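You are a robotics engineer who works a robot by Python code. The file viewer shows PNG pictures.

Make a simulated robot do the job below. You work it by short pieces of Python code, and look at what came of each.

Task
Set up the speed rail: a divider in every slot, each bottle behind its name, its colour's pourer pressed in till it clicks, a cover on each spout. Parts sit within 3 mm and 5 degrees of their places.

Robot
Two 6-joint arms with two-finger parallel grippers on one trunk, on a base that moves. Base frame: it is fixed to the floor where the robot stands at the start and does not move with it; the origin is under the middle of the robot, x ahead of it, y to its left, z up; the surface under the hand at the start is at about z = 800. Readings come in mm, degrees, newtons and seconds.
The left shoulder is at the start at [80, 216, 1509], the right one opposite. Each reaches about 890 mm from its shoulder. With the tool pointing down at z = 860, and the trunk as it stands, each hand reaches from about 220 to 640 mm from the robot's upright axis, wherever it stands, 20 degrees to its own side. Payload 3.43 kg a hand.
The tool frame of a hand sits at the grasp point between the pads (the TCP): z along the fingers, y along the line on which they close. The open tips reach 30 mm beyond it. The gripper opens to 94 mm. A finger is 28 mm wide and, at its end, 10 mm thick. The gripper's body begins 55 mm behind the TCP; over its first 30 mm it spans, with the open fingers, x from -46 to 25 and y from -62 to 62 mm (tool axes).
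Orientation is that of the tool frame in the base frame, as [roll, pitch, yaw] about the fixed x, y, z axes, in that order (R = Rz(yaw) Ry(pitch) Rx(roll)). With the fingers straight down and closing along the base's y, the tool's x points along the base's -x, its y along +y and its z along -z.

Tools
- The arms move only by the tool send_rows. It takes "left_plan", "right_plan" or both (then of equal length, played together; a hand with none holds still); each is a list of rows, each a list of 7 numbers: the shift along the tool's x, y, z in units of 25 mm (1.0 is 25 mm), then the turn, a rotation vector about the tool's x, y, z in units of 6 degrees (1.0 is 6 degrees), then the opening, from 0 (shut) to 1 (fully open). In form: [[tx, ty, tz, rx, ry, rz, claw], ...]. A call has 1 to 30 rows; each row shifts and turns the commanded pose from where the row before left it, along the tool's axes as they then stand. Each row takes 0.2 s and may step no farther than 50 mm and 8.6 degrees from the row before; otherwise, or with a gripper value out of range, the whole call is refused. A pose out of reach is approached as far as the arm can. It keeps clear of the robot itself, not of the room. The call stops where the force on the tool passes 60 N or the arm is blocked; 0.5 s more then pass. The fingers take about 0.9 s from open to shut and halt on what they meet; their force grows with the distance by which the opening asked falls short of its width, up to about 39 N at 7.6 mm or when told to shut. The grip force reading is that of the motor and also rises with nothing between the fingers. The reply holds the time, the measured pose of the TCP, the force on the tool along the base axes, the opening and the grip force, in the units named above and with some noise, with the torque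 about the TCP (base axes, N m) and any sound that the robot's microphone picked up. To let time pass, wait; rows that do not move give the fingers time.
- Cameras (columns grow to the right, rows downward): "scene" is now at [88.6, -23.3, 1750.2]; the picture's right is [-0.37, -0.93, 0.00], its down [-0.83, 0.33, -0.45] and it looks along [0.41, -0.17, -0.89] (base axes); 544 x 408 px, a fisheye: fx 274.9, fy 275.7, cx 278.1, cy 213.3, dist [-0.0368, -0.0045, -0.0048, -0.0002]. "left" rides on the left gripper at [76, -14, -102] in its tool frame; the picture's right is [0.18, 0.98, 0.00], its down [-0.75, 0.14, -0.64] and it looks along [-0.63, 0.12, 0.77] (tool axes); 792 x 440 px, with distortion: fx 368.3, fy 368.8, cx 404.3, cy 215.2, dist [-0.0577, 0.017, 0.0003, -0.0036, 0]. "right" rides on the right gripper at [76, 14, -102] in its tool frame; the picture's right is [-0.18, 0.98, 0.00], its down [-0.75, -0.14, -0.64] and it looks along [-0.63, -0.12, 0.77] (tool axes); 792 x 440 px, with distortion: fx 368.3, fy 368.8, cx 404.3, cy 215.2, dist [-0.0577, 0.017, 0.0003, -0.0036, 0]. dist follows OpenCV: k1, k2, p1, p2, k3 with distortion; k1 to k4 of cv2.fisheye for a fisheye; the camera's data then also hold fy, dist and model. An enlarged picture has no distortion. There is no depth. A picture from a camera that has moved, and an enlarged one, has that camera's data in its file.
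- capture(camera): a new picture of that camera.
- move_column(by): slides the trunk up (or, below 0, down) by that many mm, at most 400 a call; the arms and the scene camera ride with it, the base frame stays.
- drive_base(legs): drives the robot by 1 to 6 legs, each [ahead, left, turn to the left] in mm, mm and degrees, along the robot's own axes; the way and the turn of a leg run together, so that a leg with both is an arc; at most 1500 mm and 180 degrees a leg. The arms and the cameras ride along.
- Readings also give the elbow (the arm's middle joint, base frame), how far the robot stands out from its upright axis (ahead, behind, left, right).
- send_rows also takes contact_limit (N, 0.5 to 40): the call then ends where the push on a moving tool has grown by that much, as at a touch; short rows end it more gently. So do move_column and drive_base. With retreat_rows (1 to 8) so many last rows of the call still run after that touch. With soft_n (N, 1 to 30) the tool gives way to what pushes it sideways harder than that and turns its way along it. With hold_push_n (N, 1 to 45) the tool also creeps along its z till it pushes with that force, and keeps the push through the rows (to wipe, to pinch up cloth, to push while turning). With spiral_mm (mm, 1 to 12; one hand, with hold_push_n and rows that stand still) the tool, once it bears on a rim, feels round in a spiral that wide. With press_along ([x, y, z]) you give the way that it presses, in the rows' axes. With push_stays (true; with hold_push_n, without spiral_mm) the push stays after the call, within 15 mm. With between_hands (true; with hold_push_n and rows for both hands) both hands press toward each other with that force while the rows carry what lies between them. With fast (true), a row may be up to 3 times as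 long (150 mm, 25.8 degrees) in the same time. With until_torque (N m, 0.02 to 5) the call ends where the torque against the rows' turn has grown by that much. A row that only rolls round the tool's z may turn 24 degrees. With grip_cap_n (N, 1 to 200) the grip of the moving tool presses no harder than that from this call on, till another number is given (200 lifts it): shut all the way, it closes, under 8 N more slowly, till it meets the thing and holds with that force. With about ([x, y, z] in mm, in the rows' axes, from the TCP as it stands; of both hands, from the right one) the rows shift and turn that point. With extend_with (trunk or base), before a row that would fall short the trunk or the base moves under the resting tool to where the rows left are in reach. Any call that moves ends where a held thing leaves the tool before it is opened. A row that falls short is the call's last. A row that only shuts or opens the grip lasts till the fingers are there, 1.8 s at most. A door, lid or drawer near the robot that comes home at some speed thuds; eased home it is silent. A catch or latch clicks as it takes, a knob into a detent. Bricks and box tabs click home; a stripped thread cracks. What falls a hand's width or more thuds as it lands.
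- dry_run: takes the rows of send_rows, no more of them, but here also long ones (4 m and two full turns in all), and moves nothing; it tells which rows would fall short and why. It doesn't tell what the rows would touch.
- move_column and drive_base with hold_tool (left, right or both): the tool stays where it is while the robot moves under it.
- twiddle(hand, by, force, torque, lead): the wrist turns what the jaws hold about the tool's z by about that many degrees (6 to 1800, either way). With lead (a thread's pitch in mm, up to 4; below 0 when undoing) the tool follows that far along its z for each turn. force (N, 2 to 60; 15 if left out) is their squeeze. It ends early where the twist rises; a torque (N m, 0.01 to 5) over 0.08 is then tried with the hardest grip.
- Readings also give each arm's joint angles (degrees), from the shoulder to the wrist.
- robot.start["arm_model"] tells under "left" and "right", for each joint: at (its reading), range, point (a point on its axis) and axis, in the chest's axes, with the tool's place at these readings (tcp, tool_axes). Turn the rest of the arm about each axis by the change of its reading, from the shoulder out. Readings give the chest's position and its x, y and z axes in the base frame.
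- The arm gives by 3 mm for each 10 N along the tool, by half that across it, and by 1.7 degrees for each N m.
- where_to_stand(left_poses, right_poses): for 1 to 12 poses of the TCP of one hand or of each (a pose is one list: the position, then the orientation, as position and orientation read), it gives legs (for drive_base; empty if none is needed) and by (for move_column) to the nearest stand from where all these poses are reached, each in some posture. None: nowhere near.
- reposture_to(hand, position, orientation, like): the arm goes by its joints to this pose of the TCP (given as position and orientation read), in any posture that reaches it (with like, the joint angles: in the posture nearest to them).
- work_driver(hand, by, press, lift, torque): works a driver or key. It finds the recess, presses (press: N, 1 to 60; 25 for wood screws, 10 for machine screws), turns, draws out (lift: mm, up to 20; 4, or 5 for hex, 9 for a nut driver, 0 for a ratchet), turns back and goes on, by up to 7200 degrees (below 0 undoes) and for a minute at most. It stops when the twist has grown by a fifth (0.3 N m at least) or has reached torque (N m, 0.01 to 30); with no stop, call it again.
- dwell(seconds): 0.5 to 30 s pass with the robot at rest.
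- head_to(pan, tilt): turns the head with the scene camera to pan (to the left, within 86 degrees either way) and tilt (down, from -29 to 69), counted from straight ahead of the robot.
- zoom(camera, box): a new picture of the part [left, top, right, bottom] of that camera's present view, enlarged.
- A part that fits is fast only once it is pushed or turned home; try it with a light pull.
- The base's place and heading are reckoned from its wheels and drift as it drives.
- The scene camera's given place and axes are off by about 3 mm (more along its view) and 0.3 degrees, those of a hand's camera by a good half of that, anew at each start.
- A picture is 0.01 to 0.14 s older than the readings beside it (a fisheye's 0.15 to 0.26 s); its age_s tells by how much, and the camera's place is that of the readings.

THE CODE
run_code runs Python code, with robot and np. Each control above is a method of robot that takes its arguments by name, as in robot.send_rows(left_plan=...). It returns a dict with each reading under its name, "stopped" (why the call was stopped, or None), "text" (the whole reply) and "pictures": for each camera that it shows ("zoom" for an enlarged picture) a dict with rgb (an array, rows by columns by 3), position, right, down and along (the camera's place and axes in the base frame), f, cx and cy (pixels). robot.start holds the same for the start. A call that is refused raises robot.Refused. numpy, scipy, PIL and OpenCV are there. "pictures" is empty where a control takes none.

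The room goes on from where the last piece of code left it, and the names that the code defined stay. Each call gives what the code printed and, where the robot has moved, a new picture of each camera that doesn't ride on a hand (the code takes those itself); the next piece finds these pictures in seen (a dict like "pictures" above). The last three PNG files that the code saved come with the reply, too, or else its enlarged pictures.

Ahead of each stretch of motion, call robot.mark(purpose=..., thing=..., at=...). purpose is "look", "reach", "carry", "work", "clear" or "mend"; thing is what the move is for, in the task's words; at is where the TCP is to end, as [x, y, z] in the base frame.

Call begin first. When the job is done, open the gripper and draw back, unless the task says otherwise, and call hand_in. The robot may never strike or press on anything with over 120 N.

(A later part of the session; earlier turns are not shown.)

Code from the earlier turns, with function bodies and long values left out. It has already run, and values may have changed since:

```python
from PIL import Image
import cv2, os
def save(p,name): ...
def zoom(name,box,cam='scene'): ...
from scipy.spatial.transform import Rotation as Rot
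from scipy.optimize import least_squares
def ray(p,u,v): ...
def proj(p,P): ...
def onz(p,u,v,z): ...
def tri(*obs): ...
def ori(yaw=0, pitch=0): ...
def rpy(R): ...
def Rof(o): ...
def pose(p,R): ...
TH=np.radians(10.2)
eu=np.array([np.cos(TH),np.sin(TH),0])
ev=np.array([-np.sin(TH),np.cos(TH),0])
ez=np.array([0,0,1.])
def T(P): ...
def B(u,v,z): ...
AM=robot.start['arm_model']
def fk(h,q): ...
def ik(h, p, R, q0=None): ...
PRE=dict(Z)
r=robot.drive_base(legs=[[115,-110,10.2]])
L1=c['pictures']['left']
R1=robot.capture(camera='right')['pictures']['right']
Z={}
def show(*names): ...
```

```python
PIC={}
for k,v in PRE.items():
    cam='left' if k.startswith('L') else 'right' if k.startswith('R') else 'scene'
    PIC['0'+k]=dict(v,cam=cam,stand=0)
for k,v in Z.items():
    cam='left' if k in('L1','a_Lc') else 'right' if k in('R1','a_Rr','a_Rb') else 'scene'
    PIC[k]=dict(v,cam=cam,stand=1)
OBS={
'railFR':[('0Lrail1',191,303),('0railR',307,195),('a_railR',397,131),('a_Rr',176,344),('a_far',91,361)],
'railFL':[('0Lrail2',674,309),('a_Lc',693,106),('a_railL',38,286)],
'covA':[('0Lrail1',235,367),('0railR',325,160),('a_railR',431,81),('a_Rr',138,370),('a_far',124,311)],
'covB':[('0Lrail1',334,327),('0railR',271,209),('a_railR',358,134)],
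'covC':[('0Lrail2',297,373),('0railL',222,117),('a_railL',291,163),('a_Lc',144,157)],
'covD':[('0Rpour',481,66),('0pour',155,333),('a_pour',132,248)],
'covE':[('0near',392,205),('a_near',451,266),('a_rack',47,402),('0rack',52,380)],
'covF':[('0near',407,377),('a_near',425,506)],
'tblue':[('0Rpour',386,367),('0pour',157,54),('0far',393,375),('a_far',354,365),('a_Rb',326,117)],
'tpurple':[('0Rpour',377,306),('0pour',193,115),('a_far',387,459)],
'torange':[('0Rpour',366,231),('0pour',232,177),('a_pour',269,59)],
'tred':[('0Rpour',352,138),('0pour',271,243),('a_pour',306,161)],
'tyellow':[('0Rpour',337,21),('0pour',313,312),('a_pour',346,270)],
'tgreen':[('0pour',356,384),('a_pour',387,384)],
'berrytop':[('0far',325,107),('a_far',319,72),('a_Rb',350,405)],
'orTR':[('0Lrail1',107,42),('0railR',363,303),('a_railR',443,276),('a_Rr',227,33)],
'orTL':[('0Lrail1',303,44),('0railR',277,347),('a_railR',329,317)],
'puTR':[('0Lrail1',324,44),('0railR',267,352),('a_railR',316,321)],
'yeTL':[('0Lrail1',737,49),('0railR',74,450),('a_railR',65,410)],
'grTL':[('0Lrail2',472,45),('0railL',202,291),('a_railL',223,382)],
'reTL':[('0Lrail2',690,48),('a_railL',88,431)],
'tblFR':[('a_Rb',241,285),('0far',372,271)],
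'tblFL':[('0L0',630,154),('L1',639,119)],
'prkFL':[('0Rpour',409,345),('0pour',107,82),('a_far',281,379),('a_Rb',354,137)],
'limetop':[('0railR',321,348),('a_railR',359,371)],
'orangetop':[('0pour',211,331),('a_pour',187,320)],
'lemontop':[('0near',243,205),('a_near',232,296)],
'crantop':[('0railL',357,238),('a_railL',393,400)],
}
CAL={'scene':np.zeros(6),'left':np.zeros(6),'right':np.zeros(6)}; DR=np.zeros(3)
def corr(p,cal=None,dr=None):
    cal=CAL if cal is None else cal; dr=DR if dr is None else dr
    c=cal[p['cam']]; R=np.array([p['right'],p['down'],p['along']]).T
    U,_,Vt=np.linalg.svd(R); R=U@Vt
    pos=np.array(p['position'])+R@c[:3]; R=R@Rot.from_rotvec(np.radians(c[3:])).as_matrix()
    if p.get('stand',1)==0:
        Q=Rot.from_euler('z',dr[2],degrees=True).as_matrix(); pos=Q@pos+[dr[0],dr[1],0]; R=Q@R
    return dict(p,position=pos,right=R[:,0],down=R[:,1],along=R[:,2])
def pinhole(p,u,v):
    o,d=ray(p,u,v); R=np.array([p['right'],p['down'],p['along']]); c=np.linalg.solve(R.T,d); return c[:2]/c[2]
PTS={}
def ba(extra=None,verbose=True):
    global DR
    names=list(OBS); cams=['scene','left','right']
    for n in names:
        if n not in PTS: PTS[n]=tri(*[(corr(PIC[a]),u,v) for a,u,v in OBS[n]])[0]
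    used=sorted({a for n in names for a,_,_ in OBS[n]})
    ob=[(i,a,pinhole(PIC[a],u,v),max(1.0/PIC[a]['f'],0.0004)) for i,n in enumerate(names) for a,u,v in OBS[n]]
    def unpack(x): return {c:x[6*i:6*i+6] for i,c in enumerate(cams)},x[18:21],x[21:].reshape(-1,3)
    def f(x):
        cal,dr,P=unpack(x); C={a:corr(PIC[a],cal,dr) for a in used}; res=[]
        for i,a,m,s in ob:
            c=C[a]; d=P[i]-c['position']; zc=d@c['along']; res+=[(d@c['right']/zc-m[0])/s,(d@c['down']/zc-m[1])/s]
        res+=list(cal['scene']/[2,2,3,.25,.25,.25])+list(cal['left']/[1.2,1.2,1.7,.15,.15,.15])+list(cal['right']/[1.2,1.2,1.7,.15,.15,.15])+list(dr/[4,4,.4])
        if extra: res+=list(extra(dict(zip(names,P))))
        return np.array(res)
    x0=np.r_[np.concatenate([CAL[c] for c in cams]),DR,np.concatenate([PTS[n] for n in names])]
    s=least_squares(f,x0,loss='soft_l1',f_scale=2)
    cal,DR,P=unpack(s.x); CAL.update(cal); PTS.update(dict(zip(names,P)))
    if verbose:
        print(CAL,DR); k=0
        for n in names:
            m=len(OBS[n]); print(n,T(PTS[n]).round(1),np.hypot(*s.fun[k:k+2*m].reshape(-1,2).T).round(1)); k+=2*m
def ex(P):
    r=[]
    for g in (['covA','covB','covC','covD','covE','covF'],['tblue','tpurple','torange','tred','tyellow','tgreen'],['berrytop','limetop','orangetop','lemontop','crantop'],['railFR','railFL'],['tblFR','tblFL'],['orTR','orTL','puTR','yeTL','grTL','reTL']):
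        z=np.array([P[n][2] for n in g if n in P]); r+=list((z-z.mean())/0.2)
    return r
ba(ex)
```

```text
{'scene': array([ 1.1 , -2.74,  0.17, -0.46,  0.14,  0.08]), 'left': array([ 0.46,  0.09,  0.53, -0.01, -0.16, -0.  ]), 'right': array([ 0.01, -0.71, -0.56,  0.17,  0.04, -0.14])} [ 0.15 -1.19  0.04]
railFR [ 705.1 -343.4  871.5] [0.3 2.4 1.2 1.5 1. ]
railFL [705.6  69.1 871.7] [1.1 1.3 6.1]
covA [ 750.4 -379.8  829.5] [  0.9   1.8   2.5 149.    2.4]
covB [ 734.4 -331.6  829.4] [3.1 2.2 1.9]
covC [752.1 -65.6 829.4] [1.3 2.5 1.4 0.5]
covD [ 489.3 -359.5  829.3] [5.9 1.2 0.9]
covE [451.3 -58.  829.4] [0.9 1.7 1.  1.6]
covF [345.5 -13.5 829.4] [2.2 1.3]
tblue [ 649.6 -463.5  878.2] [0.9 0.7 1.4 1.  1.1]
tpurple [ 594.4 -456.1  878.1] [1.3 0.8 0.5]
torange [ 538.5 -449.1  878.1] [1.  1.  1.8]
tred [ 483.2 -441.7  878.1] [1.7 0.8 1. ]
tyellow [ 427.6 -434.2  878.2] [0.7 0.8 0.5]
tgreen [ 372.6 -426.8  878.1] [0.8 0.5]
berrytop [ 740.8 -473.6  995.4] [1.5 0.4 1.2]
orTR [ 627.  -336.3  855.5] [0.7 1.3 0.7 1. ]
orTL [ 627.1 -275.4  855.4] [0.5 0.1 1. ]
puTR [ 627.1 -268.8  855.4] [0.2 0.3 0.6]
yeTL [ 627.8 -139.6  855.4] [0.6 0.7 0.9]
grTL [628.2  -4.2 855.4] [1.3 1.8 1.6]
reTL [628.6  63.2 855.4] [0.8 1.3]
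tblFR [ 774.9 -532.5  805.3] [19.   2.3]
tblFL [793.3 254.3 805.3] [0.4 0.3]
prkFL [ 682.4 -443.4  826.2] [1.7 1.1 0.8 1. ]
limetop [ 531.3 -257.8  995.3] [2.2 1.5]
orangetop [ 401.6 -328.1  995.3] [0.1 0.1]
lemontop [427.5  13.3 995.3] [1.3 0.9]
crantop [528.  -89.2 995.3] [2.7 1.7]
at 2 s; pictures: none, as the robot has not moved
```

```python
OBS['covA'].remove(('a_Rr',138,370)); OBS['covB'].append(('a_Rr',138,370)); del OBS['tblFR']; OBS['railFL'].pop(2)
def ex(P):
    r=[]
    for g in (['covA','covB','covC','covD','covE','covF'],['tblue','tpurple','torange','tred','tyellow','tgreen'],['berrytop','limetop','orangetop','lemontop','crantop'],['railFR','railFL'],['orTR','orTL','puTR','yeTL','grTL','reTL']):
        z=np.array([P[n][2] for n in g if n in P]); r+=list((z-z.mean())/0.2)
    return r
ba(ex)
# mount
MOUNT={}
for h,p in (('left',PRE['L0']),('right',PRE['R0'])):
    Rt=np.array(robot.start['chest axes']).T@np.array(AM[h]['tool_axes']).T
    Rc=np.array([p['right'],p['down'],p['along']]).T
    MOUNT[h]=Rt.T@Rc
    print(h,np.round(MOUNT[h].T,4).tolist())
for h,p,rr in (('left',PRE['L0'],robot.start),('left',L1,r),('right',PRE['R0'],robot.start),('right',R1,r)):
    Rt=np.array([p['right'],p['down'],p['along']]).T@MOUNT[h].T
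    print(h,Rt.T@(p['position']-np.array(rr[h+'_position'])),rpy(Rt),rr[h+'_orientation'])
def toolcam(h,p):
    return dict(p,position=np.array([76,-14 if h=='left' else 14,-102.]),right=MOUNT[h][:,0],down=MOUNT[h][:,1],along=MOUNT[h][:,2])
tc=toolcam('left',L1)
for n,uv,z in [('hous',(163,240),-55),('hous',(637,297),-55),('tipL',(283,100),30),('tipL',(250,98),30),('tipR',(522,142),30),('tipR',(545,144),30),('carr',(125,220),-46),('carr',(655,286),-46)]:
    print(n,onz(tc,*uv,z))
def onx(p,u,v,x):
    o,d=ray(p,u,v); return o+d*(x-o[0])/d[0]
for uv in [(163,240),(637,297),(103,345),(688,385),(70,307),(100,350),(680,400)]: print(uv,onx(tc,*uv,25))
zoom('a_grip',[315,130,345,160]); zoom('a_gripL',[160,125,210,185])
```

```text
{'scene': array([-1.14, -2.23, -0.25, -0.44,  0.3 ,  0.1 ]), 'left': array([-0.03,  0.19, -0.03, -0.03, -0.09,  0.01]), 'right': array([-0.3 , -1.01, -0.26,  0.14,  0.13, -0.26])} [ 0.   -1.25  0.06]
railFR [ 704.9 -343.6  871.3] [1.  2.2 0.9 0.8 1.2]
railFL [705.5  69.6 871.4] [1.3 0.7]
covA [ 752.6 -382.7  826.5] [0.6 0.7 0.  0.4]
covB [ 736.  -333.7  826.4] [3.5 2.4 0.5 0.5]
covC [753.  -65.8 826.5] [2.1 1.7 0.4 0.7]
covD [ 489.8 -360.5  826.4] [3.3 0.9 1. ]
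covE [452.  -58.  826.4] [0.8 1.5 0.9 1.2]
covF [345.9 -13.2 826.4] [2.  1.3]
tblue [ 648.9 -463.6  879. ] [0.2 0.3 1.1 1.1 0.7]
tpurple [ 593.6 -456.2  879. ] [0.7 0.5 0.2]
torange [ 537.7 -449.1  879. ] [0.8 0.9 1.5]
tred [ 482.6 -441.8  878.9] [1.4 0.5 1. ]
tyellow [ 427.1 -434.3  879. ] [0.2 0.6 0.6]
tgreen [ 372.  -426.8  879. ] [1.  0.7]
berrytop [ 740.  -473.7  996. ] [1.5 0.7 1.8]
orTR [ 626.8 -336.5  855.1] [0.8 0.8 1.1 0.8]
orTL [ 627.1 -275.9  855. ] [0.7 0.5 1.1]
puTR [ 627.1 -269.2  855. ] [0.4 0.3 0.7]
yeTL [ 627.7 -139.9  855. ] [0.8 0.9 0.9]
grTL [628.   -4.3 855. ] [0.8 1.2 1.9]
reTL [628.4  63.3 855. ] [0.3 0.6]
tblFL [794.4 257.1 802.6] [0.1 0.1]
prkFL [ 681.6 -443.7  827.1] [0.9 1.5 0.6 1.2]
limetop [ 530.8 -257.7  995.9] [2.5 1.7]
orangetop [ 401.1 -327.8  996. ] [0.3 0.2]
lemontop [427.2  13.4 996. ] [1.2 0.9]
crantop [527.6 -89.1 996. ] [2.4 1.6]
left [[0.1828, 0.9831, -0.0], [-0.754, 0.1401, -0.6418], [-0.6311, 0.1173, 0.7668]]
right [[-0.1846, 0.9828, -0.0007], [-0.7538, -0.1421, -0.6416], [-0.6306, -0.1178, 0.7671]]
left [  74.92  -12.99 -100.3 ] [179.99  -0.   179.99] [180.0, -0.1, 179.9]
left [  76.97  -13.7  -100.8 ] [ 179.97   -0.09 -169.68] [179.9, -0.1, -169.8]
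right [  78.09   15.08 -102.61] [-179.99   -0.   -180.  ] [-179.9, 0.0, 180.0]
right [  76.59   14.39 -102.88] [-179.95   -0.03 -169.8 ] [-180.0, 0.0, -169.8]
hous [ 23.72 -48.27 -55.  ]
hous [ 24.19  45.86 -55.  ]
tipL [ 14.17 -48.44  30.  ]
tipL [ 12.83 -60.61  30.  ]
tipR [13.99 46.02 30.  ]
tipR [14.96 55.69 30.  ]
carr [ 18.22 -61.38 -46.  ]
carr [ 18.97  59.31 -46.  ]
(163, 240) [ 25.   -47.43 -56.15]
(637, 297) [ 25.    44.93 -55.73]
(103, 345) [ 25.   -45.72 -76.26]
(688, 385) [ 25.    45.05 -74.38]
(70, 307) [ 25.   -53.21 -71.17]
(100, 350) [ 25.   -45.67 -76.99]
(680, 400) [ 25.    41.68 -77.09]
a_grip 7.38 times; it has an f, cx and cy of its own (544, 544, 3) 2029.4 -129.1 797.2
a_gripL 7.38 times; it has an f, cx and cy of its own (544, 544, 3) 2029.4 1019.8 743.8
at 2 s; pictures: a_grip.png, a_gripL.png
```

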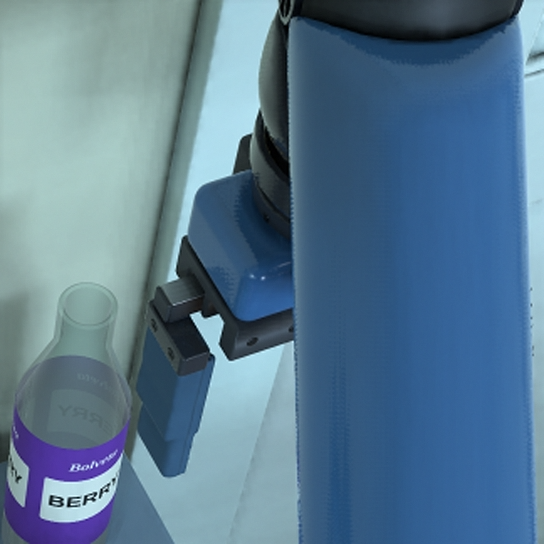

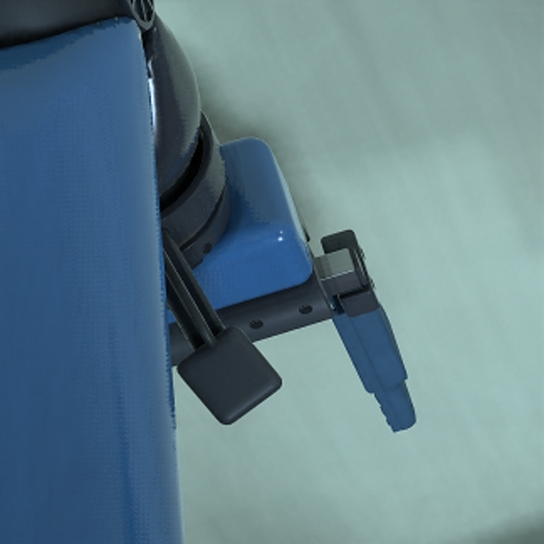

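```python
RT=np.array([eu,ev,ez]).T   # table -> base
SAMP={'left':[np.array([74.92,-12.99,-100.3]),np.array([76.97,-13.7,-100.8])],'right':[np.array([78.09,15.08,-102.61]),np.array([76.59,14.39,-102.88])]}
for h in MOUNT:
    U,_,Vt=np.linalg.svd(MOUNT[h]); MOUNT[h]=U@Vt
LAST=r
def camR(p):
    U,_,Vt=np.linalg.svd(np.array([p['right'],p['down'],p['along']]).T); return U@Vt
def tcp_of(h,p):
    R=camR(p)@MOUNT[h].T
    return np.array(p['position'])-R@np.mean(SAMP[h],0),R
def now(h):
    return tcp_of(h,robot.capture(camera=h)['pictures'][h])
def note_reading(rr):
    global LAST
    LAST=rr
    for h in ('left','right'):
        p=robot.capture(camera=h)['pictures'][h]; R=camR(p)@MOUNT[h].T
        SAMP[h].append(R.T@(np.array(p['position'])-np.array(rr[h+'_position'])))
def O(yaw=0,pitch=0): return ori(np.degrees(TH)+yaw,pitch)
def tilt(R):  # deviation from table-square, fingers-down: rotvec about u,v,z in deg
    return (RT.T@Rot.from_matrix(R@O().T).as_rotvec())*180/np.pi
def status(h,rr=None):
    rr=rr or LAST; p,R=now(h)
    print(h,'t',rr['t'],'stop',rr['stopped'],'| tcp(T)',T(p).round(1),'rot',tilt(R).round(2),'| F(T)',T(rr[h+'_ft_force']).round(1),'M',T(rr[h+'_wrist_torque']).round(2),'w',rr[h+'_width'],'g',rr[h+'_gripper_force'],'q',np.round(rr[h+'_joint angles']),'H',rr['chest position'][2])
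    extra=[l for l in rr['text'].split('\n') if not l.startswith(('t:','left_','right_','trunk','robot x','stands','chest','head'))]
    if extra: print('   ',extra)
OPEN={'left':1.0,'right':1.0}
def plan(h,wps,speed=36,acc=12,blend=35,start=None,rot=7.0):
    """wps: list of (table pos, R or None, opening mm or None). returns rows, poses"""
    p0,R0_=start if start is not None else now(h)
    P=[p0];Rs=[R0_];W=[OPEN[h]]
    for w in wps:
        P.append(B(*w[0])); Rs.append(w[1] if len(w)>1 and w[1] is not None else Rs[-1]); W.append(w[2]/94 if len(w)>2 and w[2] is not None else W[-1])
    P=np.array(P); n=len(P)
    seg=[max(np.linalg.norm(P[i+1]-P[i]),np.degrees(Rot.from_matrix(Rs[i].T@Rs[i+1]).magnitude())*speed/rot,1e-3) for i in range(n-1)]
    S=np.r_[0,np.cumsum(seg)]
    def lin(s):
        i=min(max(np.searchsorted(S,s,side='right')-1,0),n-2); a=(s-S[i])/seg[i]
        return P[i]+a*(P[i+1]-P[i]),Rs[i]@Rot.from_rotvec(a*Rot.from_matrix(Rs[i].T@Rs[i+1]).as_rotvec()).as_matrix(),W[i]+a*(W[i+1]-W[i])
    def at(s):
        p,R,w=lin(s)
        for i in range(1,n-1):
            b=min(blend,seg[i-1]*.5,seg[i]*.5)
            if abs(s-S[i])<b:
                t=(s-S[i]+b)/(2*b); p=(1-t)**2*lin(S[i]-b)[0]+2*t*(1-t)*P[i]+t*t*lin(S[i]+b)[0]
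        return p,R,w
    L=S[-1]; N=1
    while True:
        k=np.arange(N); st=np.minimum(np.minimum((k+1)*acc,(N-k)*acc*.8),speed)
        if st.sum()>=L: break
        N+=1
    ss=np.cumsum(st*L/st.sum()); ss[-1]=L
    poses=[at(s) for s in ss]; rows=[]; pp,RR=p0,R0_
    for p,R,w in poses:
        rows.append([float(x) for x in np.r_[RR.T@(p-pp)/25,np.degrees(Rot.from_matrix(RR.T@R).as_rotvec())/6,min(max(w,0),1)]]); pp,RR=p,R
    return rows,poses
# ---- clearance model (table frame)
ZT=803.
BOT={'berry':[740,-473.7],'lime':[530.8,-257.7],'orange':[401.1,-327.8],'lemon':[427.2,13.4],'cran':[527.6,-89.1],'energy':[540,45]}
BTOP={k:996. for k in BOT}
BOX={'rail':([633,-344,800],[705.5,70,871.5]),'sign':([598,-340,800],[635,67,862]),'wall':([812,-2000,0],[900,2000,2500]),'table':([300,-540,760],[797,258,ZT]),'prack':([340,-488,800],[684,-403,828]),'spouts':([368,-468,800],[653,-423,880])}
def sd_box(P,lo,hi):
    lo=np.array(lo);hi=np.array(hi);q=np.abs(P-(lo+hi)/2)-(hi-lo)/2
    return np.linalg.norm(np.maximum(q,0),axis=1)+np.minimum(q.max(1),0)
def sd_bot(P,k):
    c=BOT[k]; rr=np.hypot(P[:,0]-c[0],P[:,1]-c[1]); zs=np.r_[np.linspace(800,996,50),np.linspace(996,BTOP[k],12)]
    rad=np.interp(zs,[800,935,968,996,996.1,1006,1006.1],[29,29,14,14,16,16,8])
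    return np.sqrt(np.maximum(rr[:,None]-rad,0)**2+(P[:,2:3]-zs)**2).min(1)
def boxpts(lo,hi,step=9):
    g=np.meshgrid(*[np.linspace(a,b,max(2,int(np.ceil((b-a)/step))+1)) for a,b in zip(lo,hi)],indexing='ij'); P=np.stack([x.ravel() for x in g],1)
    return P[(np.isclose(P,lo)|np.isclose(P,hi)).any(1)]
def hand_parts(h,w):
    cy=-14 if h=='left' else 14; a=w/2
    return {'finger':np.vstack([boxpts([-14,a,10],[14,a+10,30]),boxpts([-14,-a-10,10],[14,-a,30]),boxpts([-17,a,-55],[17,a+15,10]),boxpts([-17,-a-15,-55],[17,-a,10])]),
      'body':boxpts([-46,-max(47,a+15),-135],[25,max(47,a+15),-55]),'cam':boxpts([62,cy-20,-135],[104,cy+20,-88])}
CHEST=np.array([107.6,-118.7])
def arm_caps(h,p,R,H,q0=None):
    q,e=ik(h,T(p)-[CHEST[0],CHEST[1],H],RT.T@R,q0); _,_,pts=fk(h,q); off=np.array([CHEST[0],CHEST[1],H])
    sh,el,wr,fl=pts[1]+off,pts[3]+off,pts[5]+off,pts[6]+off
    ln=lambda a,b:np.linspace(a,b,16)
    return q,e,{'upper':(ln(sh,el),58),'fore':(ln(el,wr),52),'wrist':(ln(wr,fl),46)}
def check(h,poses,H=None,skip=(),held=None,thr=15):
    H=LAST['chest position'][2] if H is None else H; worst={}; q=None; qs=[]
    oh='left' if h=='right' else 'right'; op,oR=now(oh); op=op+[0,0,H-LAST['chest position'][2]]
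    _,_,oc=arm_caps(oh,op,oR,H); opts=np.vstack([(v@oR.T+op)@RT for v in hand_parts(oh,OPEN[oh]*94).values()])[::5]
    oP=np.vstack([c[0] for c in oc.values()]+[opts]); oRad=np.r_[np.concatenate([[c[1]]*16 for c in oc.values()]),np.zeros(len(opts))]
    for i,(p,R,w) in enumerate(poses):
        q,e,caps=arm_caps(h,p,R,H,q); qs.append(np.r_[q,e])
        parts={k:((v@R.T+p)@RT,0) for k,v in hand_parts(h,w*94).items()}; parts.update(caps)
        if held is not None: parts['held']=((held@R.T+p)@RT,0)
        for pn,(P,rad) in parts.items():
            ds={k:sd_box(P,*b).min()-rad for k,b in BOX.items()}; ds.update({k:sd_bot(P,k).min()-rad for k in BOT})
            ds['other arm']=(np.linalg.norm(P[::4,None]-oP[None],axis=2)-oRad).min()-rad-20
            for k,d in ds.items():
                if k in skip or (pn,k) in skip: continue
                if d<thr and d<worst.get((pn,k),(99,))[0]: worst[(pn,k)]=(round(float(d),1),i)
    qs=np.array(qs); print(' rows',len(poses),'close:',worst,'| ik err',qs[:,7].max().round(1),'q6 min',qs[:,5].min().round(1),'q4',qs[:,3].min().round(0),qs[:,3].max().round(0),'q7',qs[:,6].min().round(0),qs[:,6].max().round(0))
    return worst,qs
def send(h,rows,quiet=False,**kw):
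    rr=robot.send_rows(**{h+'_plan':rows},**kw); OPEN[h]=rows[-1][6]; note_reading(rr)
    if not quiet: status(h,rr)
    return rr
def mark(purpose,thing,pT): robot.mark(purpose=purpose,thing=thing,at=[round(float(x),1) for x in B(*pT)])
def go(h,wps,purpose=None,thing=None,skip=(),held=None,force=False,minclear=4,sendkw={},**kw):
    rows,poses=plan(h,wps,**kw); worst,qs=check(h,poses,skip=skip,held=held)
    if not force and (any(v[0]<minclear for v in worst.values()) or qs[:,7].max()>2 or qs[:,5].min()<-115.5): raise RuntimeError('not sent: too close or out of reach')
    if purpose: mark(purpose,thing,wps[-1][0])
    return send(h,rows,**sendkw)
def snap(name,cam,box=None,sv=True):
    p=robot.capture(camera=cam)['pictures'][cam] if box is None else robot.zoom(camera=cam,box=[int(round(b)) for b in box])['pictures']['zoom']
    PIC[name]=dict(p,cam=cam,stand=1)
    if sv: save(p,name+'.png')
    return PIC[name]
def look(name,cam,pT,half=40,sv=True):
    """zoom on a table-frame point, about +-half mm in the short direction"""
    p=corr(snap('_tmp',cam,sv=False)); X=B(*pT); c=proj(p,X); d=(X-p['position'])@p['along']; Hh,Ww=p['rgb'].shape[:2]
    if cam=='scene': d=np.linalg.norm(X-p['position'])
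    hy=max(half*p['f']/d,(Ww if cam=='scene' else Hh)/12); hx=hy*(1 if cam=='scene' else Ww/Hh); hy=min(hy,Hh/2); hx=min(hx,Ww/2)
    cx=min(max(c[0],hx),Ww-hx); cy=min(max(c[1],hy),Hh-hy)
    return snap(name,cam,[cx-hx,cy-hy,cx+hx,cy+hy],sv)
def C(n): return corr(PIC[n])
def atz(n,u,v,z): return T(onz(C(n),u,v,z))
def triT(*obs):
    X,e=tri(*[(C(a),u,v) for a,u,v in obs]); return T(X).round(1),e
# dividers: top corners far / near
far0=[(108,255),(169,224),(230,193),(289,164),(347,134)]; near0=[(170,357),(229,326),(290,294),(349,263),(408,231)]
far1=[(128,281),(206,254),(281,228),(357,203),(432,177)]; near1=[(176,418),(253,391),(329,366),(405,340),(481,313)]
for i in range(5): print(i,triT(('0rack',*far0[i]),('a_rack',*far1[i])),triT(('0rack',*near0[i]),('a_rack',*near1[i])))
print('energy',triT(('0near',114,76),('a_near',104,82)))
```

```text
0 (array([ 472.5, -111.8,  888.4]), [0.0, 0.0]) (array([ 410.1, -112.2,  880.9]), [0.5, 0.5])
1 (array([ 471.9, -147.3,  886.5]), [0.1, 0.1]) (array([ 409.5, -146.3,  878.5]), [0.2, 0.2])
2 (array([ 469.1, -182. ,  890.5]), [0.4, 0.4]) (array([ 405.2, -180.2,  886.4]), [0.4, 0.4])
3 (array([ 467.9, -217.1,  888.7]), [0.3, 0.3]) (array([ 403. , -214.4,  888.5]), [0.4, 0.4])
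4 (array([ 466.7, -252.3,  888.7]), [0.2, 0.2]) (array([ 400.8, -248.8,  892. ]), [0.4, 0.4])
energy (array([541.7,  44.1, 987. ]), [0.3, 0.3])
at 2 s; pictures: none, as the robot has not moved
```

```python
BOT['energy']=[536,43]
BOX['divs']=([398,-256,800],[474,-108,889])
for h in ('left','right'):
    p,R=now(h); check(h,[(p+[0,0,-135],R,1.0)],H=1374,thr=40)
mark('reach','cover',(740,-40,968))
rr=robot.move_column(by=-135); note_reading(rr); status('left'); status('right')
look('b_C','left',(753,-66,820),30); look('b_B','right',(745,-360,820),50); snap('b_L','left',sv=False); snap('b_R','right')
print([np.round(s,1) for s in SAMP['left']],[np.round(s,1) for s in SAMP['right']])
```

```text
rows 1 close: {('body', 'wall'): (26.5, 0), ('fore', 'wall'): (20.6, 0), ('wrist', 'wall'): (26.6, 0)} | ik err 0.0 q6 min -107.5 q4 69.0 69.0 q7 14.0 14.0
 rows 1 close: {('finger', 'spouts'): (26.4, 0), ('upper', 'orange'): (33.8, 0), ('fore', 'orange'): (39.1, 0)} | ik err 0.0 q6 min -113.6 q4 93.0 93.0 q7 -21.0 -21.0
left t 4.6 stop None | tcp(T) [738.9 -38.3 971. ] rot [-0.06 -0.15  0.05] | F(T) [-0.6  0.2  0.2] M [0.02 0.03 0.  ] w 93.8 g 0.0 q [ -14.   39.    0.   69.    0. -108.   14.] H 1373.7
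right t 4.6 stop None | tcp(T) [ 623.2 -501.   938.7] rot [-0.05 -0.02  0.05] | F(T) [1.  0.  0.2] M [-0.04 -0.    0.  ] w 94.0 g 0.0 q [  21.   21.    0.   93.    0. -114.  -21.] H 1373.7
[array([  74.9,  -13. , -100.3]), array([  77. ,  -13.7, -100.8]), array([  76.4,  -12.6, -102.1])] [array([  78.1,   15.1, -102.6]), array([  76.6,   14.4, -102.9]), array([  77.1,   13.5, -102.9])]
at 5 s; pictures: scene, b_C.png, b_B.png, b_R.png
```

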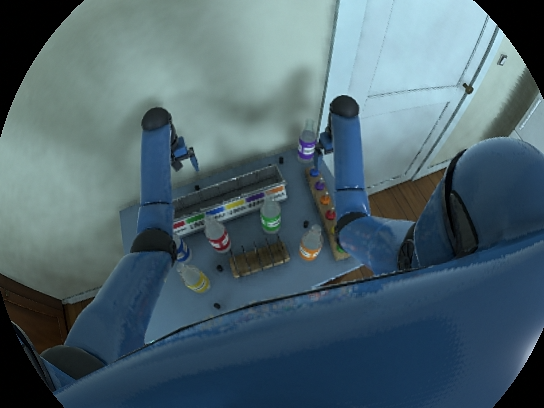

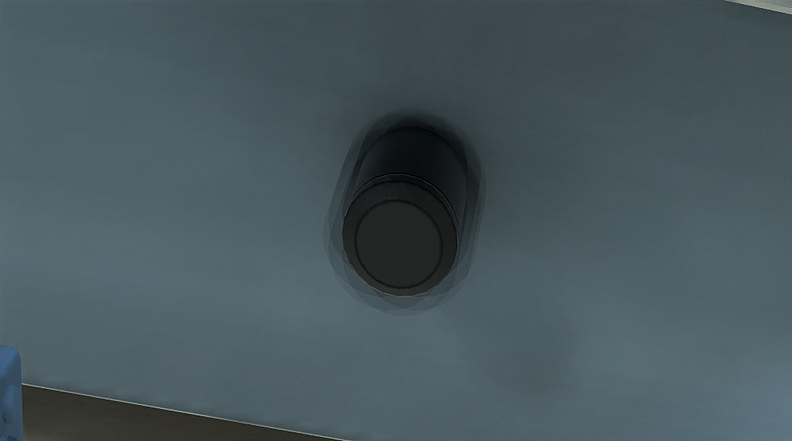

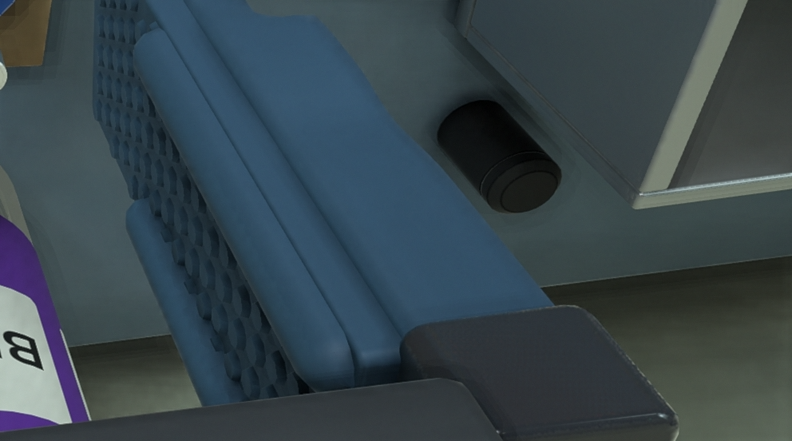

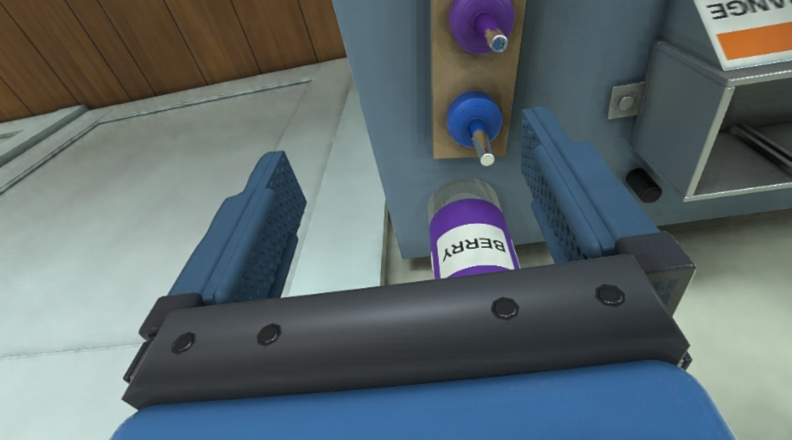

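```python
look('b_sA','scene',(720,-370,830),110); look('b_sC','scene',(690,-20,850),110); look('b_sR','scene',(440,-180,860),110)
look('b_P','right',(640,-440,850),70,sv=False)
```

```text
at 5 s; pictures: b_sA.png, b_sC.png, b_sR.png
```

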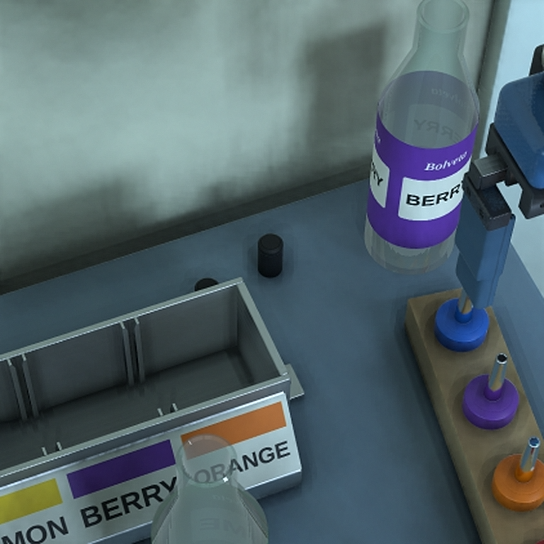

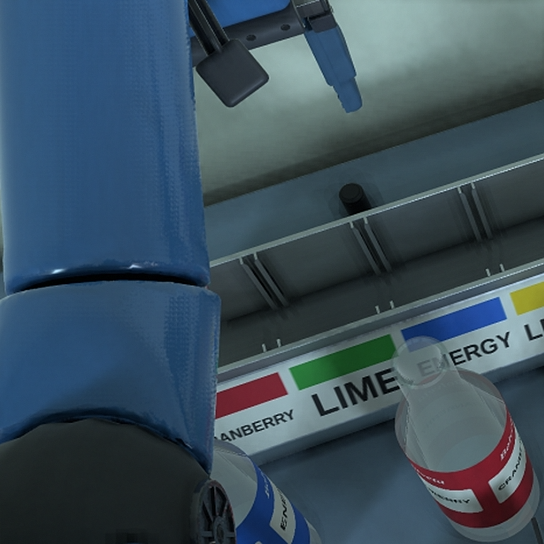

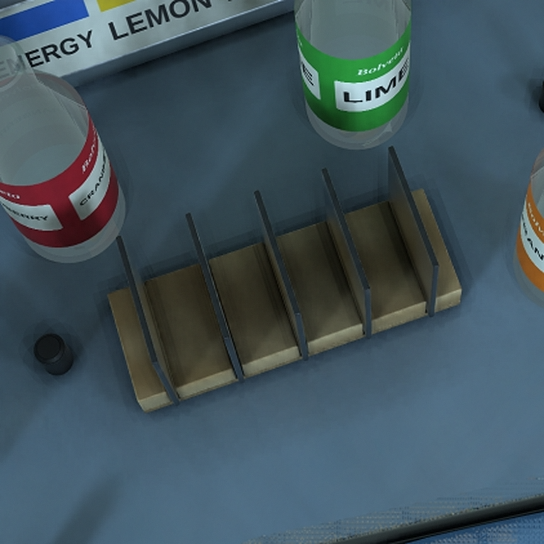

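```python
def add(n,*o): OBS.setdefault(n,[]).extend(o)
add('covC',('b_C',399,243),('b_sC',351,193)); add('covB',('b_B',528,192),('b_sA',206,286)); add('covA',('b_sA',271,242))
add('railFR',('b_B',634,208),('b_sA',241,278)); add('tblue',('b_R',487.5,159.5)); add('tpurple',('b_R',499,44),('b_sA',502,359)); add('torange',('b_sA',534,443))
add('orTR',('b_sA',281,402),('b_R',724.5,59.5)); add('orTL',('b_sA',180,436)); add('grTL',('b_sC',289,368)); add('prkFL',('b_sA',407,299),('b_R',507,157))
add('berrytop',('b_sA',443,13)); add('limetop',('b_sA',206,460)); add('crantop',('b_sC',419,361)); add('covE',('b_sR',49,348))
far2=[(119,238),(189,214),(256,191),(324,169),(391,147)]; near2=[(157,363),(228,338),(299,314),(367,290),(435,265)]
for i in range(5):
    add(f'dF{i}',('0rack',*far0[i]),('a_rack',*far1[i]),('b_sR',*far2[i])); add(f'dN{i}',('0rack',*near0[i]),('a_rack',*near1[i]),('b_sR',*near2[i]))
GROUPS=[['covA','covB','covC','covD','covE','covF'],['tblue','tpurple','torange','tred','tyellow','tgreen'],['berrytop','limetop','orangetop','lemontop','crantop'],['railFR','railFL'],['orTR','orTL','puTR','yeTL','grTL','reTL'],[f'd{a}{i}' for a in 'FN' for i in range(5)]]
def ex(P):
    r=[]
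    for g in GROUPS:
        z=np.array([P[n][2] for n in g if n in P]); r+=list((z-z.mean())/0.2)
    return r
ba(ex)
def circle(n,c,rad,z,img,col=(255,255,0)):
    a=np.linspace(0,2*np.pi,90); P=np.array([B(c[0]+rad*np.cos(t),c[1]+rad*np.sin(t),z) for t in a]); uv=proj(C(n),P)
    for q in uv[::2]: cv2.circle(img,(int(round(q[0]*16)),int(round(q[1]*16))),8,col,-1,cv2.LINE_AA,4)
def bright(n,g=0.6): return np.ascontiguousarray((255*(PIC[n]['rgb']/255.)**g).astype(np.uint8))
for n,k in (('b_C','covC'),('b_B','covB')):
    im=bright(n); c=T(PTS[k]); circle(n,c,5.4,c[2],im); circle(n,c,7.3,c[2]-2,im); circle(n,c,7.3,803,im,(255,0,0)); Image.fromarray(im).save('o_'+n+'.png')
```

```text
{'scene': array([ 1.08, -6.35,  0.07, -0.72,  0.08,  0.22]), 'left': array([ 0.38,  0.14,  0.02, -0.15,  0.01,  0.24]), 'right': array([ 0.17, -1.32, -0.19,  0.23,  0.26, -0.12])} [-0.06 -0.72  0.03]
railFR [ 705.  -342.2  869.9] [1.4 2.3 0.5 3.1 0.7 1.2 0.2]
railFL [706.4  71.9 870. ] [3.7 1.2]
covA [ 752.1 -380.5  826.2] [0.4 0.6 0.4 0.2 1.6]
covB [ 735.9 -331.5  826.3] [3.8 2.1 0.7 1.2 0.7 1.3]
covC [753.8 -63.7 826.3] [3.  1.5 1.  2.3 0.8 0.9]
covD [ 489.6 -358.4  826.2] [3.4 1.3 0.8]
covE [452.6 -55.7 826.2] [0.6 2.  0.8 1.1 1.1]
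covF [346.5 -10.9 826.2] [1.5 1. ]
tblue [ 648.7 -461.7  878.2] [0.3 0.7 0.6 1.3 0.1 0.7]
tpurple [ 593.2 -454.4  878.2] [1.  1.3 0.4 0.5 2.2]
torange [ 537.5 -447.4  878.2] [1.  0.8 1.2 1.1]
tred [ 482.5 -439.9  878.1] [1.6 0.6 0.7]
tyellow [ 427.  -432.4  878.2] [0.5 0.1 0.6]
tgreen [ 372.1 -425.   878.2] [0.8 0.5]
berrytop [ 739.5 -472.5  995.4] [0.7 0.4 1.1 1.6]
orTR [ 626.7 -334.6  854.3] [0.8 0.9 1.5 1.5 1.4 1.4]
orTL [ 627.3 -274.   854.2] [0.6 0.3 1.4 0.3]
puTR [ 627.3 -267.4  854.2] [0.4 0.3 0.9]
yeTL [ 628.3 -138.1  854.2] [0.7 0.9 0.9]
grTL [629.2  -2.2 854.3] [1.5 0.9 1.8 1.6]
reTL [629.6  65.5 854.2] [0.4 0.7]
tblFL [794.9 257.5 805.9] [0. 0.]
prkFL [ 680.9 -441.5  827.3] [1.3 1.8 0.8 0.8 1.  1.7]
limetop [ 531.7 -256.7  995.3] [3.  1.4 0.7]
orangetop [ 401.7 -326.9  995.3] [0.6 0.4]
lemontop [428.6  14.8 995.3] [1.2 0.8]
crantop [529.3 -87.6 995.3] [1.3 3.2 1.5]
dF0 [ 473.1 -110.   887.8] [0.7 0.7 1.5]
dN0 [ 408.1 -109.7  887.8] [1.1 3.4 5.7]
dF1 [ 471.7 -145.4  887.8] [0.4 0.8 0.8]
dN1 [ 406.6 -143.6  887.8] [0.4 3.6 3.1]
dF2 [ 470.4 -180.3  887.8] [1.1 0.3 0.9]
dN2 [ 404.9 -178.2  887.8] [0.5 1.6 2.2]
dF3 [ 468.6 -215.5  887.8] [0.5 0.3 0.3]
dN3 [ 403.3 -212.6  887.8] [0.5 1.  1.5]
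dF4 [ 467.2 -250.8  887.8] [0.1 0.5 0.5]
dN4 [ 402.2 -247.7  887.8] [0.9 0.7 0.7]
at 5 s; pictures: o_b_C.png, o_b_B.png
```

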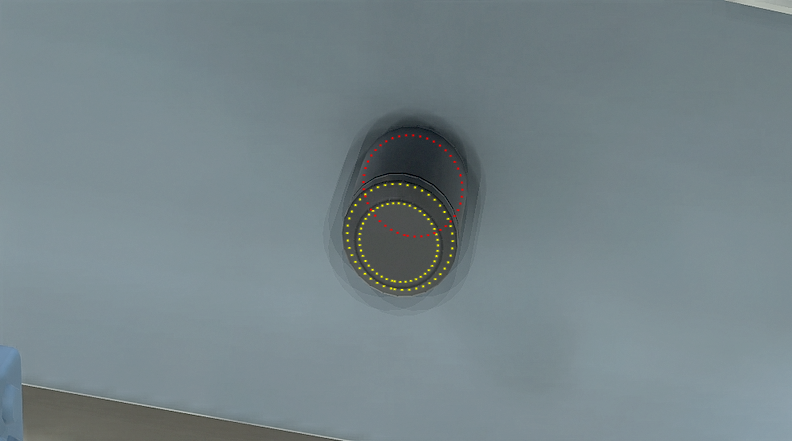

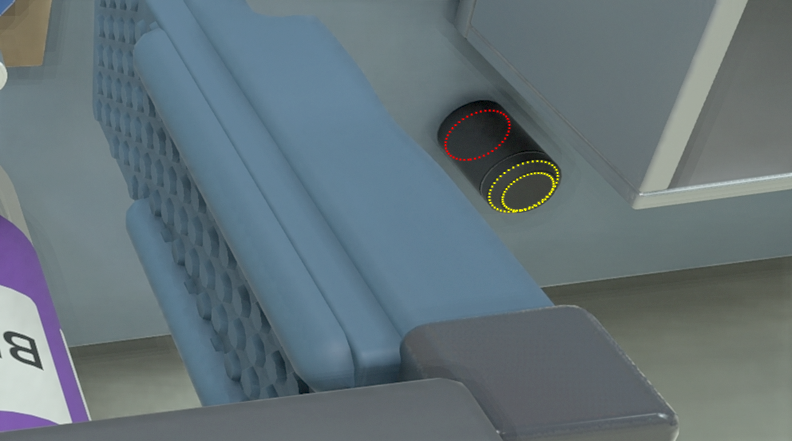

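```python
ZT=801.; BOX['table'][1][2]=ZT
c=T(PTS['covC'])
rr=go('left',[((c[0]-2,c[1],900),O(0,5),36),((c[0]-2,c[1],868),O(0,5),36)],'reach','cover')
look('c_C','left',(c[0],c[1],825),35)
```

```text
rows 6 close: {} | ik err 0.0 q6 min -105.8 q4 52.0 68.0 q7 14.0 16.0
left t 6.2 stop None | tcp(T) [751.6 -64.  865.2] rot [-0.1  -4.68  0.17] | F(T) [ 0.1 -0.5 -0.4] M [ 0.04 -0.02  0.  ] w 36.3 g 0.0 q [-16.  39.   0.  50.  -1. -84.  16.] H 1373.6
    ["left joints allow a turn about the tool's z of: [180.0, -150.0]"]
at 6 s; pictures: scene, c_C.png
```

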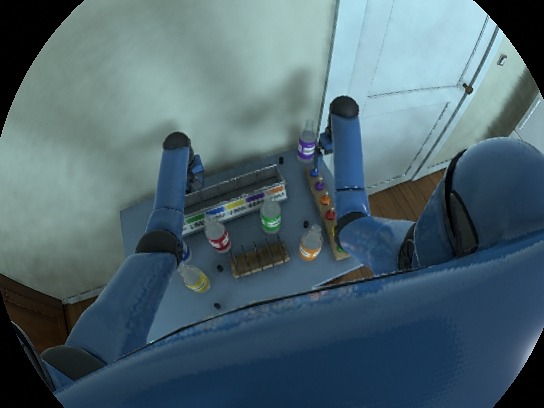

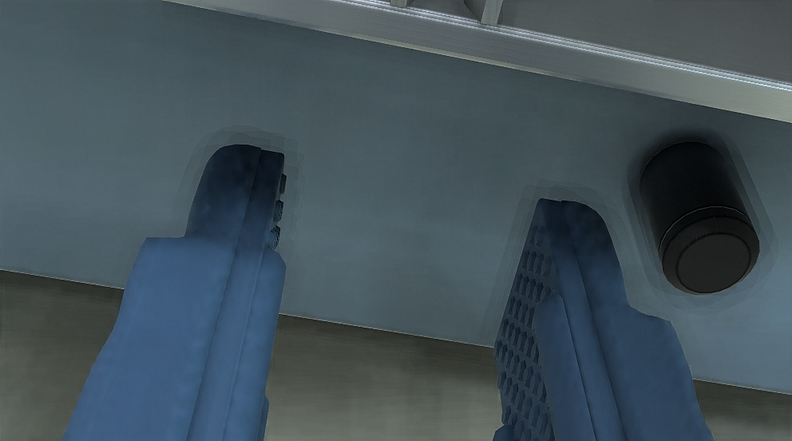

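```python
print({k:v for k,v in PIC['c_C'].items() if k!='rgb'})
print(atz('c_C',712,261,826), atz('c_C',490,24,870), atz('c_C',399,7,870), proj(C('c_C'),PTS['covC']))
print({k:v for k,v in PIC['b_C'].items() if k!='rgb'})
snap('c_L','left'); look('c_s','scene',(740,-50,830),90)
print(LAST['text'])
```

```text
{'position': array([670.3,  42.7, 959.5]), 'right': array([-0.36,  0.93, -0.02]), 'down': array([0.66, 0.27, 0.7 ]), 'along': array([ 0.66,  0.24, -0.71]), 'f': 970.3, 'cx': 403.6, 'cy': 425.4, 'age_s': 0.035, 'cam': 'left', 'stand': 1}
[750.02 -11.1  826.  ] [701.96 -63.03 870.  ] [702.02 -71.54 870.  ] [394.22 229.1 ]
{'position': array([ 661.2,   66.8, 1071.9]), 'right': array([-0.35,  0.93, -0.  ]), 'down': array([0.72, 0.27, 0.64]), 'along': array([ 0.6 ,  0.23, -0.77]), 'f': 1768.5, 'cx': 610.4, 'cy': 908.8, 'age_s': 0.03, 'cam': 'left', 'stand': 1}
t: 6.2
left_position: [752.0, 69.0, 866.1]
left_orientation: [-179.8, 4.7, -170.0]
left_ft_force: [0.2, -0.5, -0.4]
left_wrist_torque: [0.04, -0.01, 0.0]
left_width: 36.3
left_gripper_force: 0.0
left_joint angles: [-16.4, 38.7, 0.0, 50.2, -1.2, -84.3, 16.5]
left_elbow: [417.4, 101.8, 1112.4]
right_position: [702.0, -382.9, 937.6]
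right_orientation: [-180.0, 0.1, -169.8]
right_ft_force: [0.7, -0.4, 0.4]
right_wrist_torque: [-0.01, 0.03, -0.03]
right_width: 94.0
right_gripper_force: 0.1
right_joint angles: [21.0, 20.8, 0.0, 93.1, 0.0, -113.9, -21.0]
right_elbow: [402.3, -326.5, 1049.4]
left joints allow a turn about the tool's z of: [180.0, -150.0]
trunk travel left (down, up): [-705.0, 135.0]
robot x, y, heading: [120.0, -97.0, 10.4]
stands out: [687.0, 412.0, 360.0, 446.0]
chest position: [125.0, -98.0, 1373.6]
chest axes: [[0.9841, 0.1774, -0.0004], [-0.1774, 0.9841, 0.0001], [0.0004, 0.0, 1.0]]
head pan, tilt: [-21.8, 63.5]
at 6 s; pictures: c_L.png, c_s.png
```

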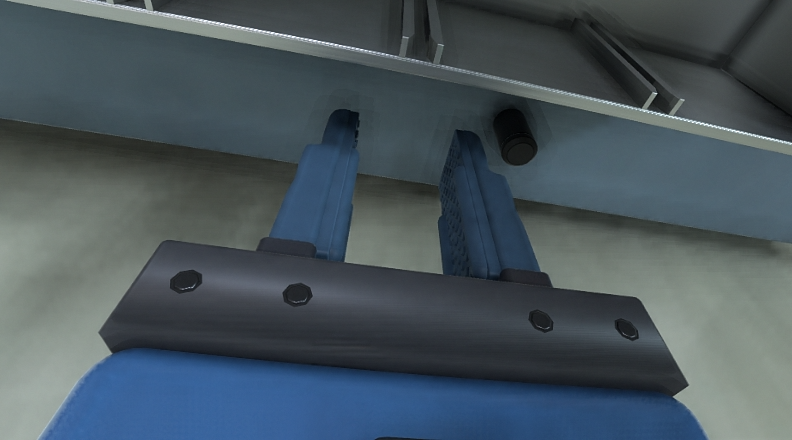

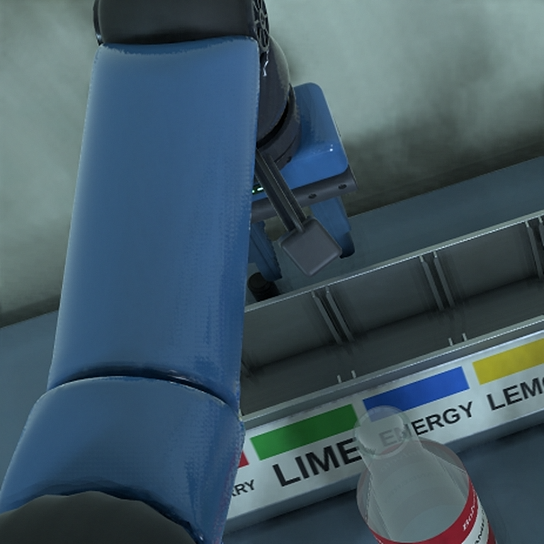

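```python
OBS['covC_old']=OBS.pop('covC'); PTS['covC_old']=PTS.pop('covC'); GROUPS[0].append('covC_old')
c=atz('c_C',712,261,826.2)
rr=go('left',[((c[0]-2,-36,873),O(0,5),36),((c[0]-2,c[1],866),O(0,5),36)],'reach','cover',speed=20,acc=9)
look('d_C','left',(c[0],c[1],825),35)
```

```text
rows 5 close: {} | ik err 0.0 q6 min -87.6 q4 52.0 58.0 q7 11.0 16.0
left t 7.5 stop None | tcp(T) [748.4 -11.8 866.4] rot [ 0.35 -5.03  0.03] | F(T) [-0.6 -0.1  0.4] M [ 0.01 -0.02  0.01] w 36.3 g 0.0 q [-12.  35.   0.  57.  -1. -87.  11.] H 1373.6
    ["left joints allow a turn about the tool's z of: [180.0, -160.0]"]
at 8 s; pictures: scene, d_C.png
```

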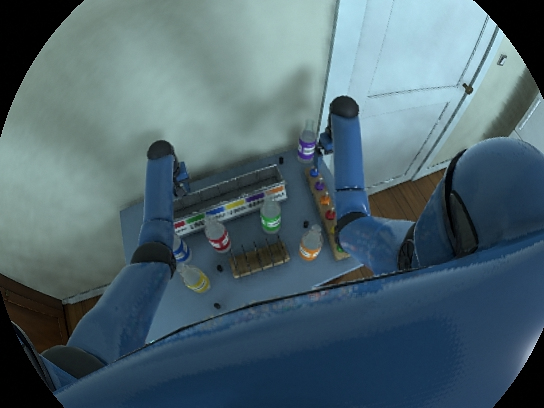

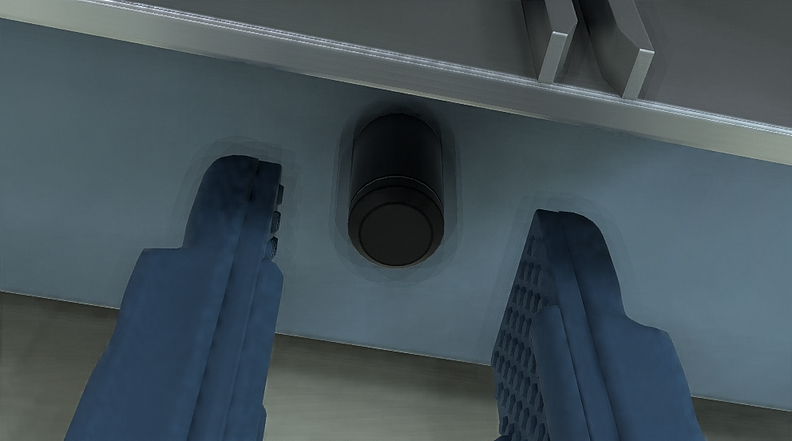

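```python
print(triT(('c_C',712,261),('d_C',396,234)), atz('d_C',396,234,826.2))
add('covC',('c_C',712,261),('d_C',396,234))
c=atz('d_C',396,234,826.2)
rr=go('left',[((c[0]-1.8,c[1],837),O(0,5),30)],'reach','cover',speed=18,acc=9,skip=(('finger','table'),))
def grip(h,w,n=1,**kw): return send(h,[[0,0,0,0,0,0,w/94]]*n,**kw)
rr=grip('left',0,grip_cap_n=20)
look('e_C','left',(c[0],c[1],820),35)
```

```text
(array([751. , -10.6, 825.2]), [0.4, 0.4]) [750.72 -10.63 826.2 ]
 rows 3 close: {} | ik err 0.0 q6 min -85.5 q4 51.0 56.0 q7 11.0 11.0
left t 8.6 stop None | tcp(T) [747.2  -9.1 838.2] rot [-0.27 -4.95  0.08] | F(T) [ 0.1 -0.4 -0.2] M [-0.02 -0.04  0.02] w 30.2 g 0.1 q [-11.  35.   0.  51.  -1. -81.  11.] H 1373.6
    ["left joints allow a turn about the tool's z of: [180.0, -160.0]"]
left t 9.7 stop None | tcp(T) [748.2  -9.9 838.6] rot [-0.15 -5.08  0.03] | F(T) [-0.9 -0.1  1.2] M [ 0.03  0.01 -0.01] w 15.1 g 17.7 q [-11.  36.   0.  50.  -1. -81.  11.] H 1373.7
    ["left joints allow a turn about the tool's z of: [180.0, -160.0]"]
at 10 s; pictures: scene, e_C.png
```

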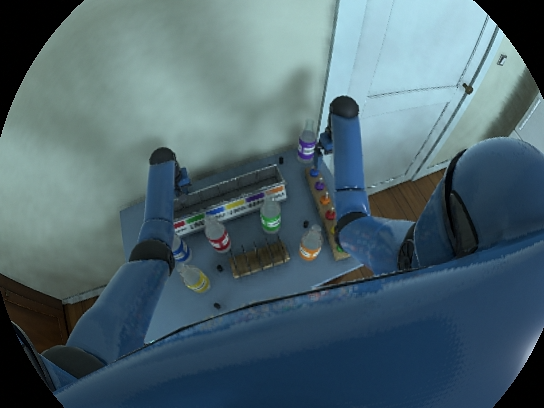

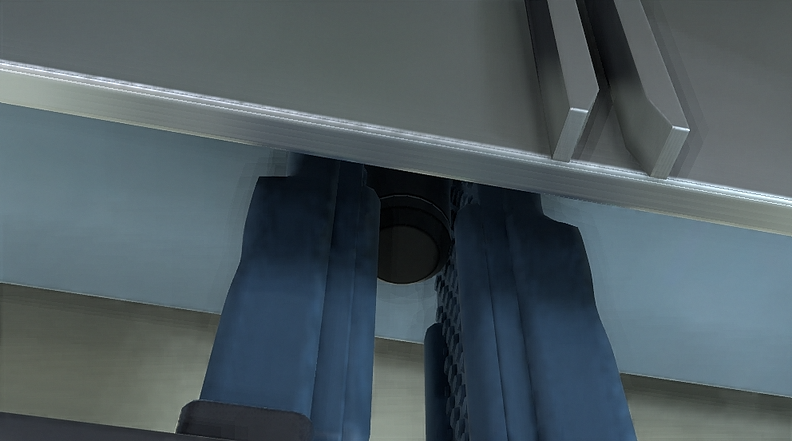

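```python
LOG=[]
_nr=note_reading
def note_reading(rr):
    _nr(rr); LOG.append({h:(np.array(rr[h+'_position']),np.array(rr[h+'_orientation']),)+now(h) for h in ('left','right')})
heldcov=boxpts([-8,-8,12],[8,8,38],5)
rr=go('left',[((748,-10,935),),((638,145,930),),((638,145,837.8),)],'carry','cover',held=heldcov,skip=(('finger','table'),('held','table')),blend=45)
look('f_C','left',(640,145,820),35)
```

```text
rows 13 close: {} | ik err 0.0 q6 min -108.6 q4 55.0 97.0 q7 -6.0 11.0
left t 12.6 stop None | tcp(T) [638.8 144.8 838.1] rot [-0.25 -5.05  0.05] | F(T) [0.5 0.6 1.9] M [ 0.01 -0.03  0.  ] w 15.0 g 17.4 q [  6.  13.   0.  86.   1. -94.  -6.] H 1373.7
    ["left joints allow a turn about the tool's z of: [160.0, -170.0]"]
at 13 s; pictures: scene, f_C.png
```

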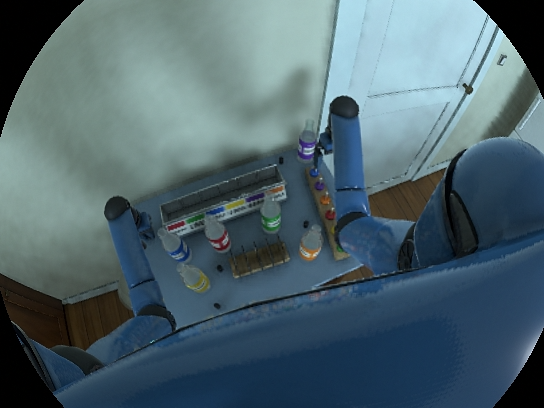

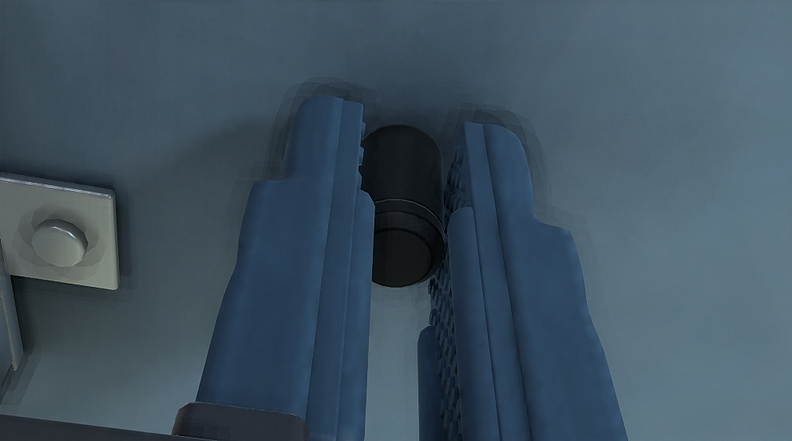

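```python
mark('clear','cover',(638,145,900))
rr=grip('left',32,quiet=True)
rr=go('left',[((638,145,900),O(0,0),32)],skip=(('finger','table'),))
look('g_C','left',(640,145,820),35)
c=T(PTS['covA']); print(c)
rr=go('right',[((640,-400,938),O(0,2),40),((735,-380,925),O(0,5),36),((c[0]-2,c[1],868),O(0,5),36)],'reach','cover',blend=30)
look('g_A','right',(c[0],c[1]+15,825),45)
```

```text
rows 4 close: {} | ik err 0.0 q6 min -108.8 q4 87.0 92.0 q7 -6.0 -6.0
left t 14.6 stop None | tcp(T) [637.6 144.5 899.6] rot [-0.12 -0.07 -0.02] | F(T) [-0.1  0.  -0.5] M [-0.02 -0.01  0.02] w 32.0 g 0.0 q [   6.   17.    0.   92.    0. -109.   -6.] H 1373.6
    ["left joints allow a turn about the tool's z of: [160.0, -170.0]"]
[ 752.12 -380.49  826.23]
 rows 10 close: {('upper', 'orange'): (9.8, 4), ('fore', 'orange'): (14.4, 4)} | ik err 0.0 q6 min -114.0 q4 61.0 97.0 q7 -20.0 -5.0
right t 17.2 stop None | tcp(T) [ 750.1 -381.1  867.9] rot [ 0.26 -5.13 -0.17] | F(T) [ 0.7  0.1 -0.9] M [-0.01 -0.02  0.01] w 36.3 g 0.0 q [  5.  33.   0.  61.   1. -88.  -5.] H 1373.6
    ["right joints allow a turn about the tool's z of: [170.0, -160.0]"]
at 17 s; pictures: scene, g_C.png, g_A.png
```

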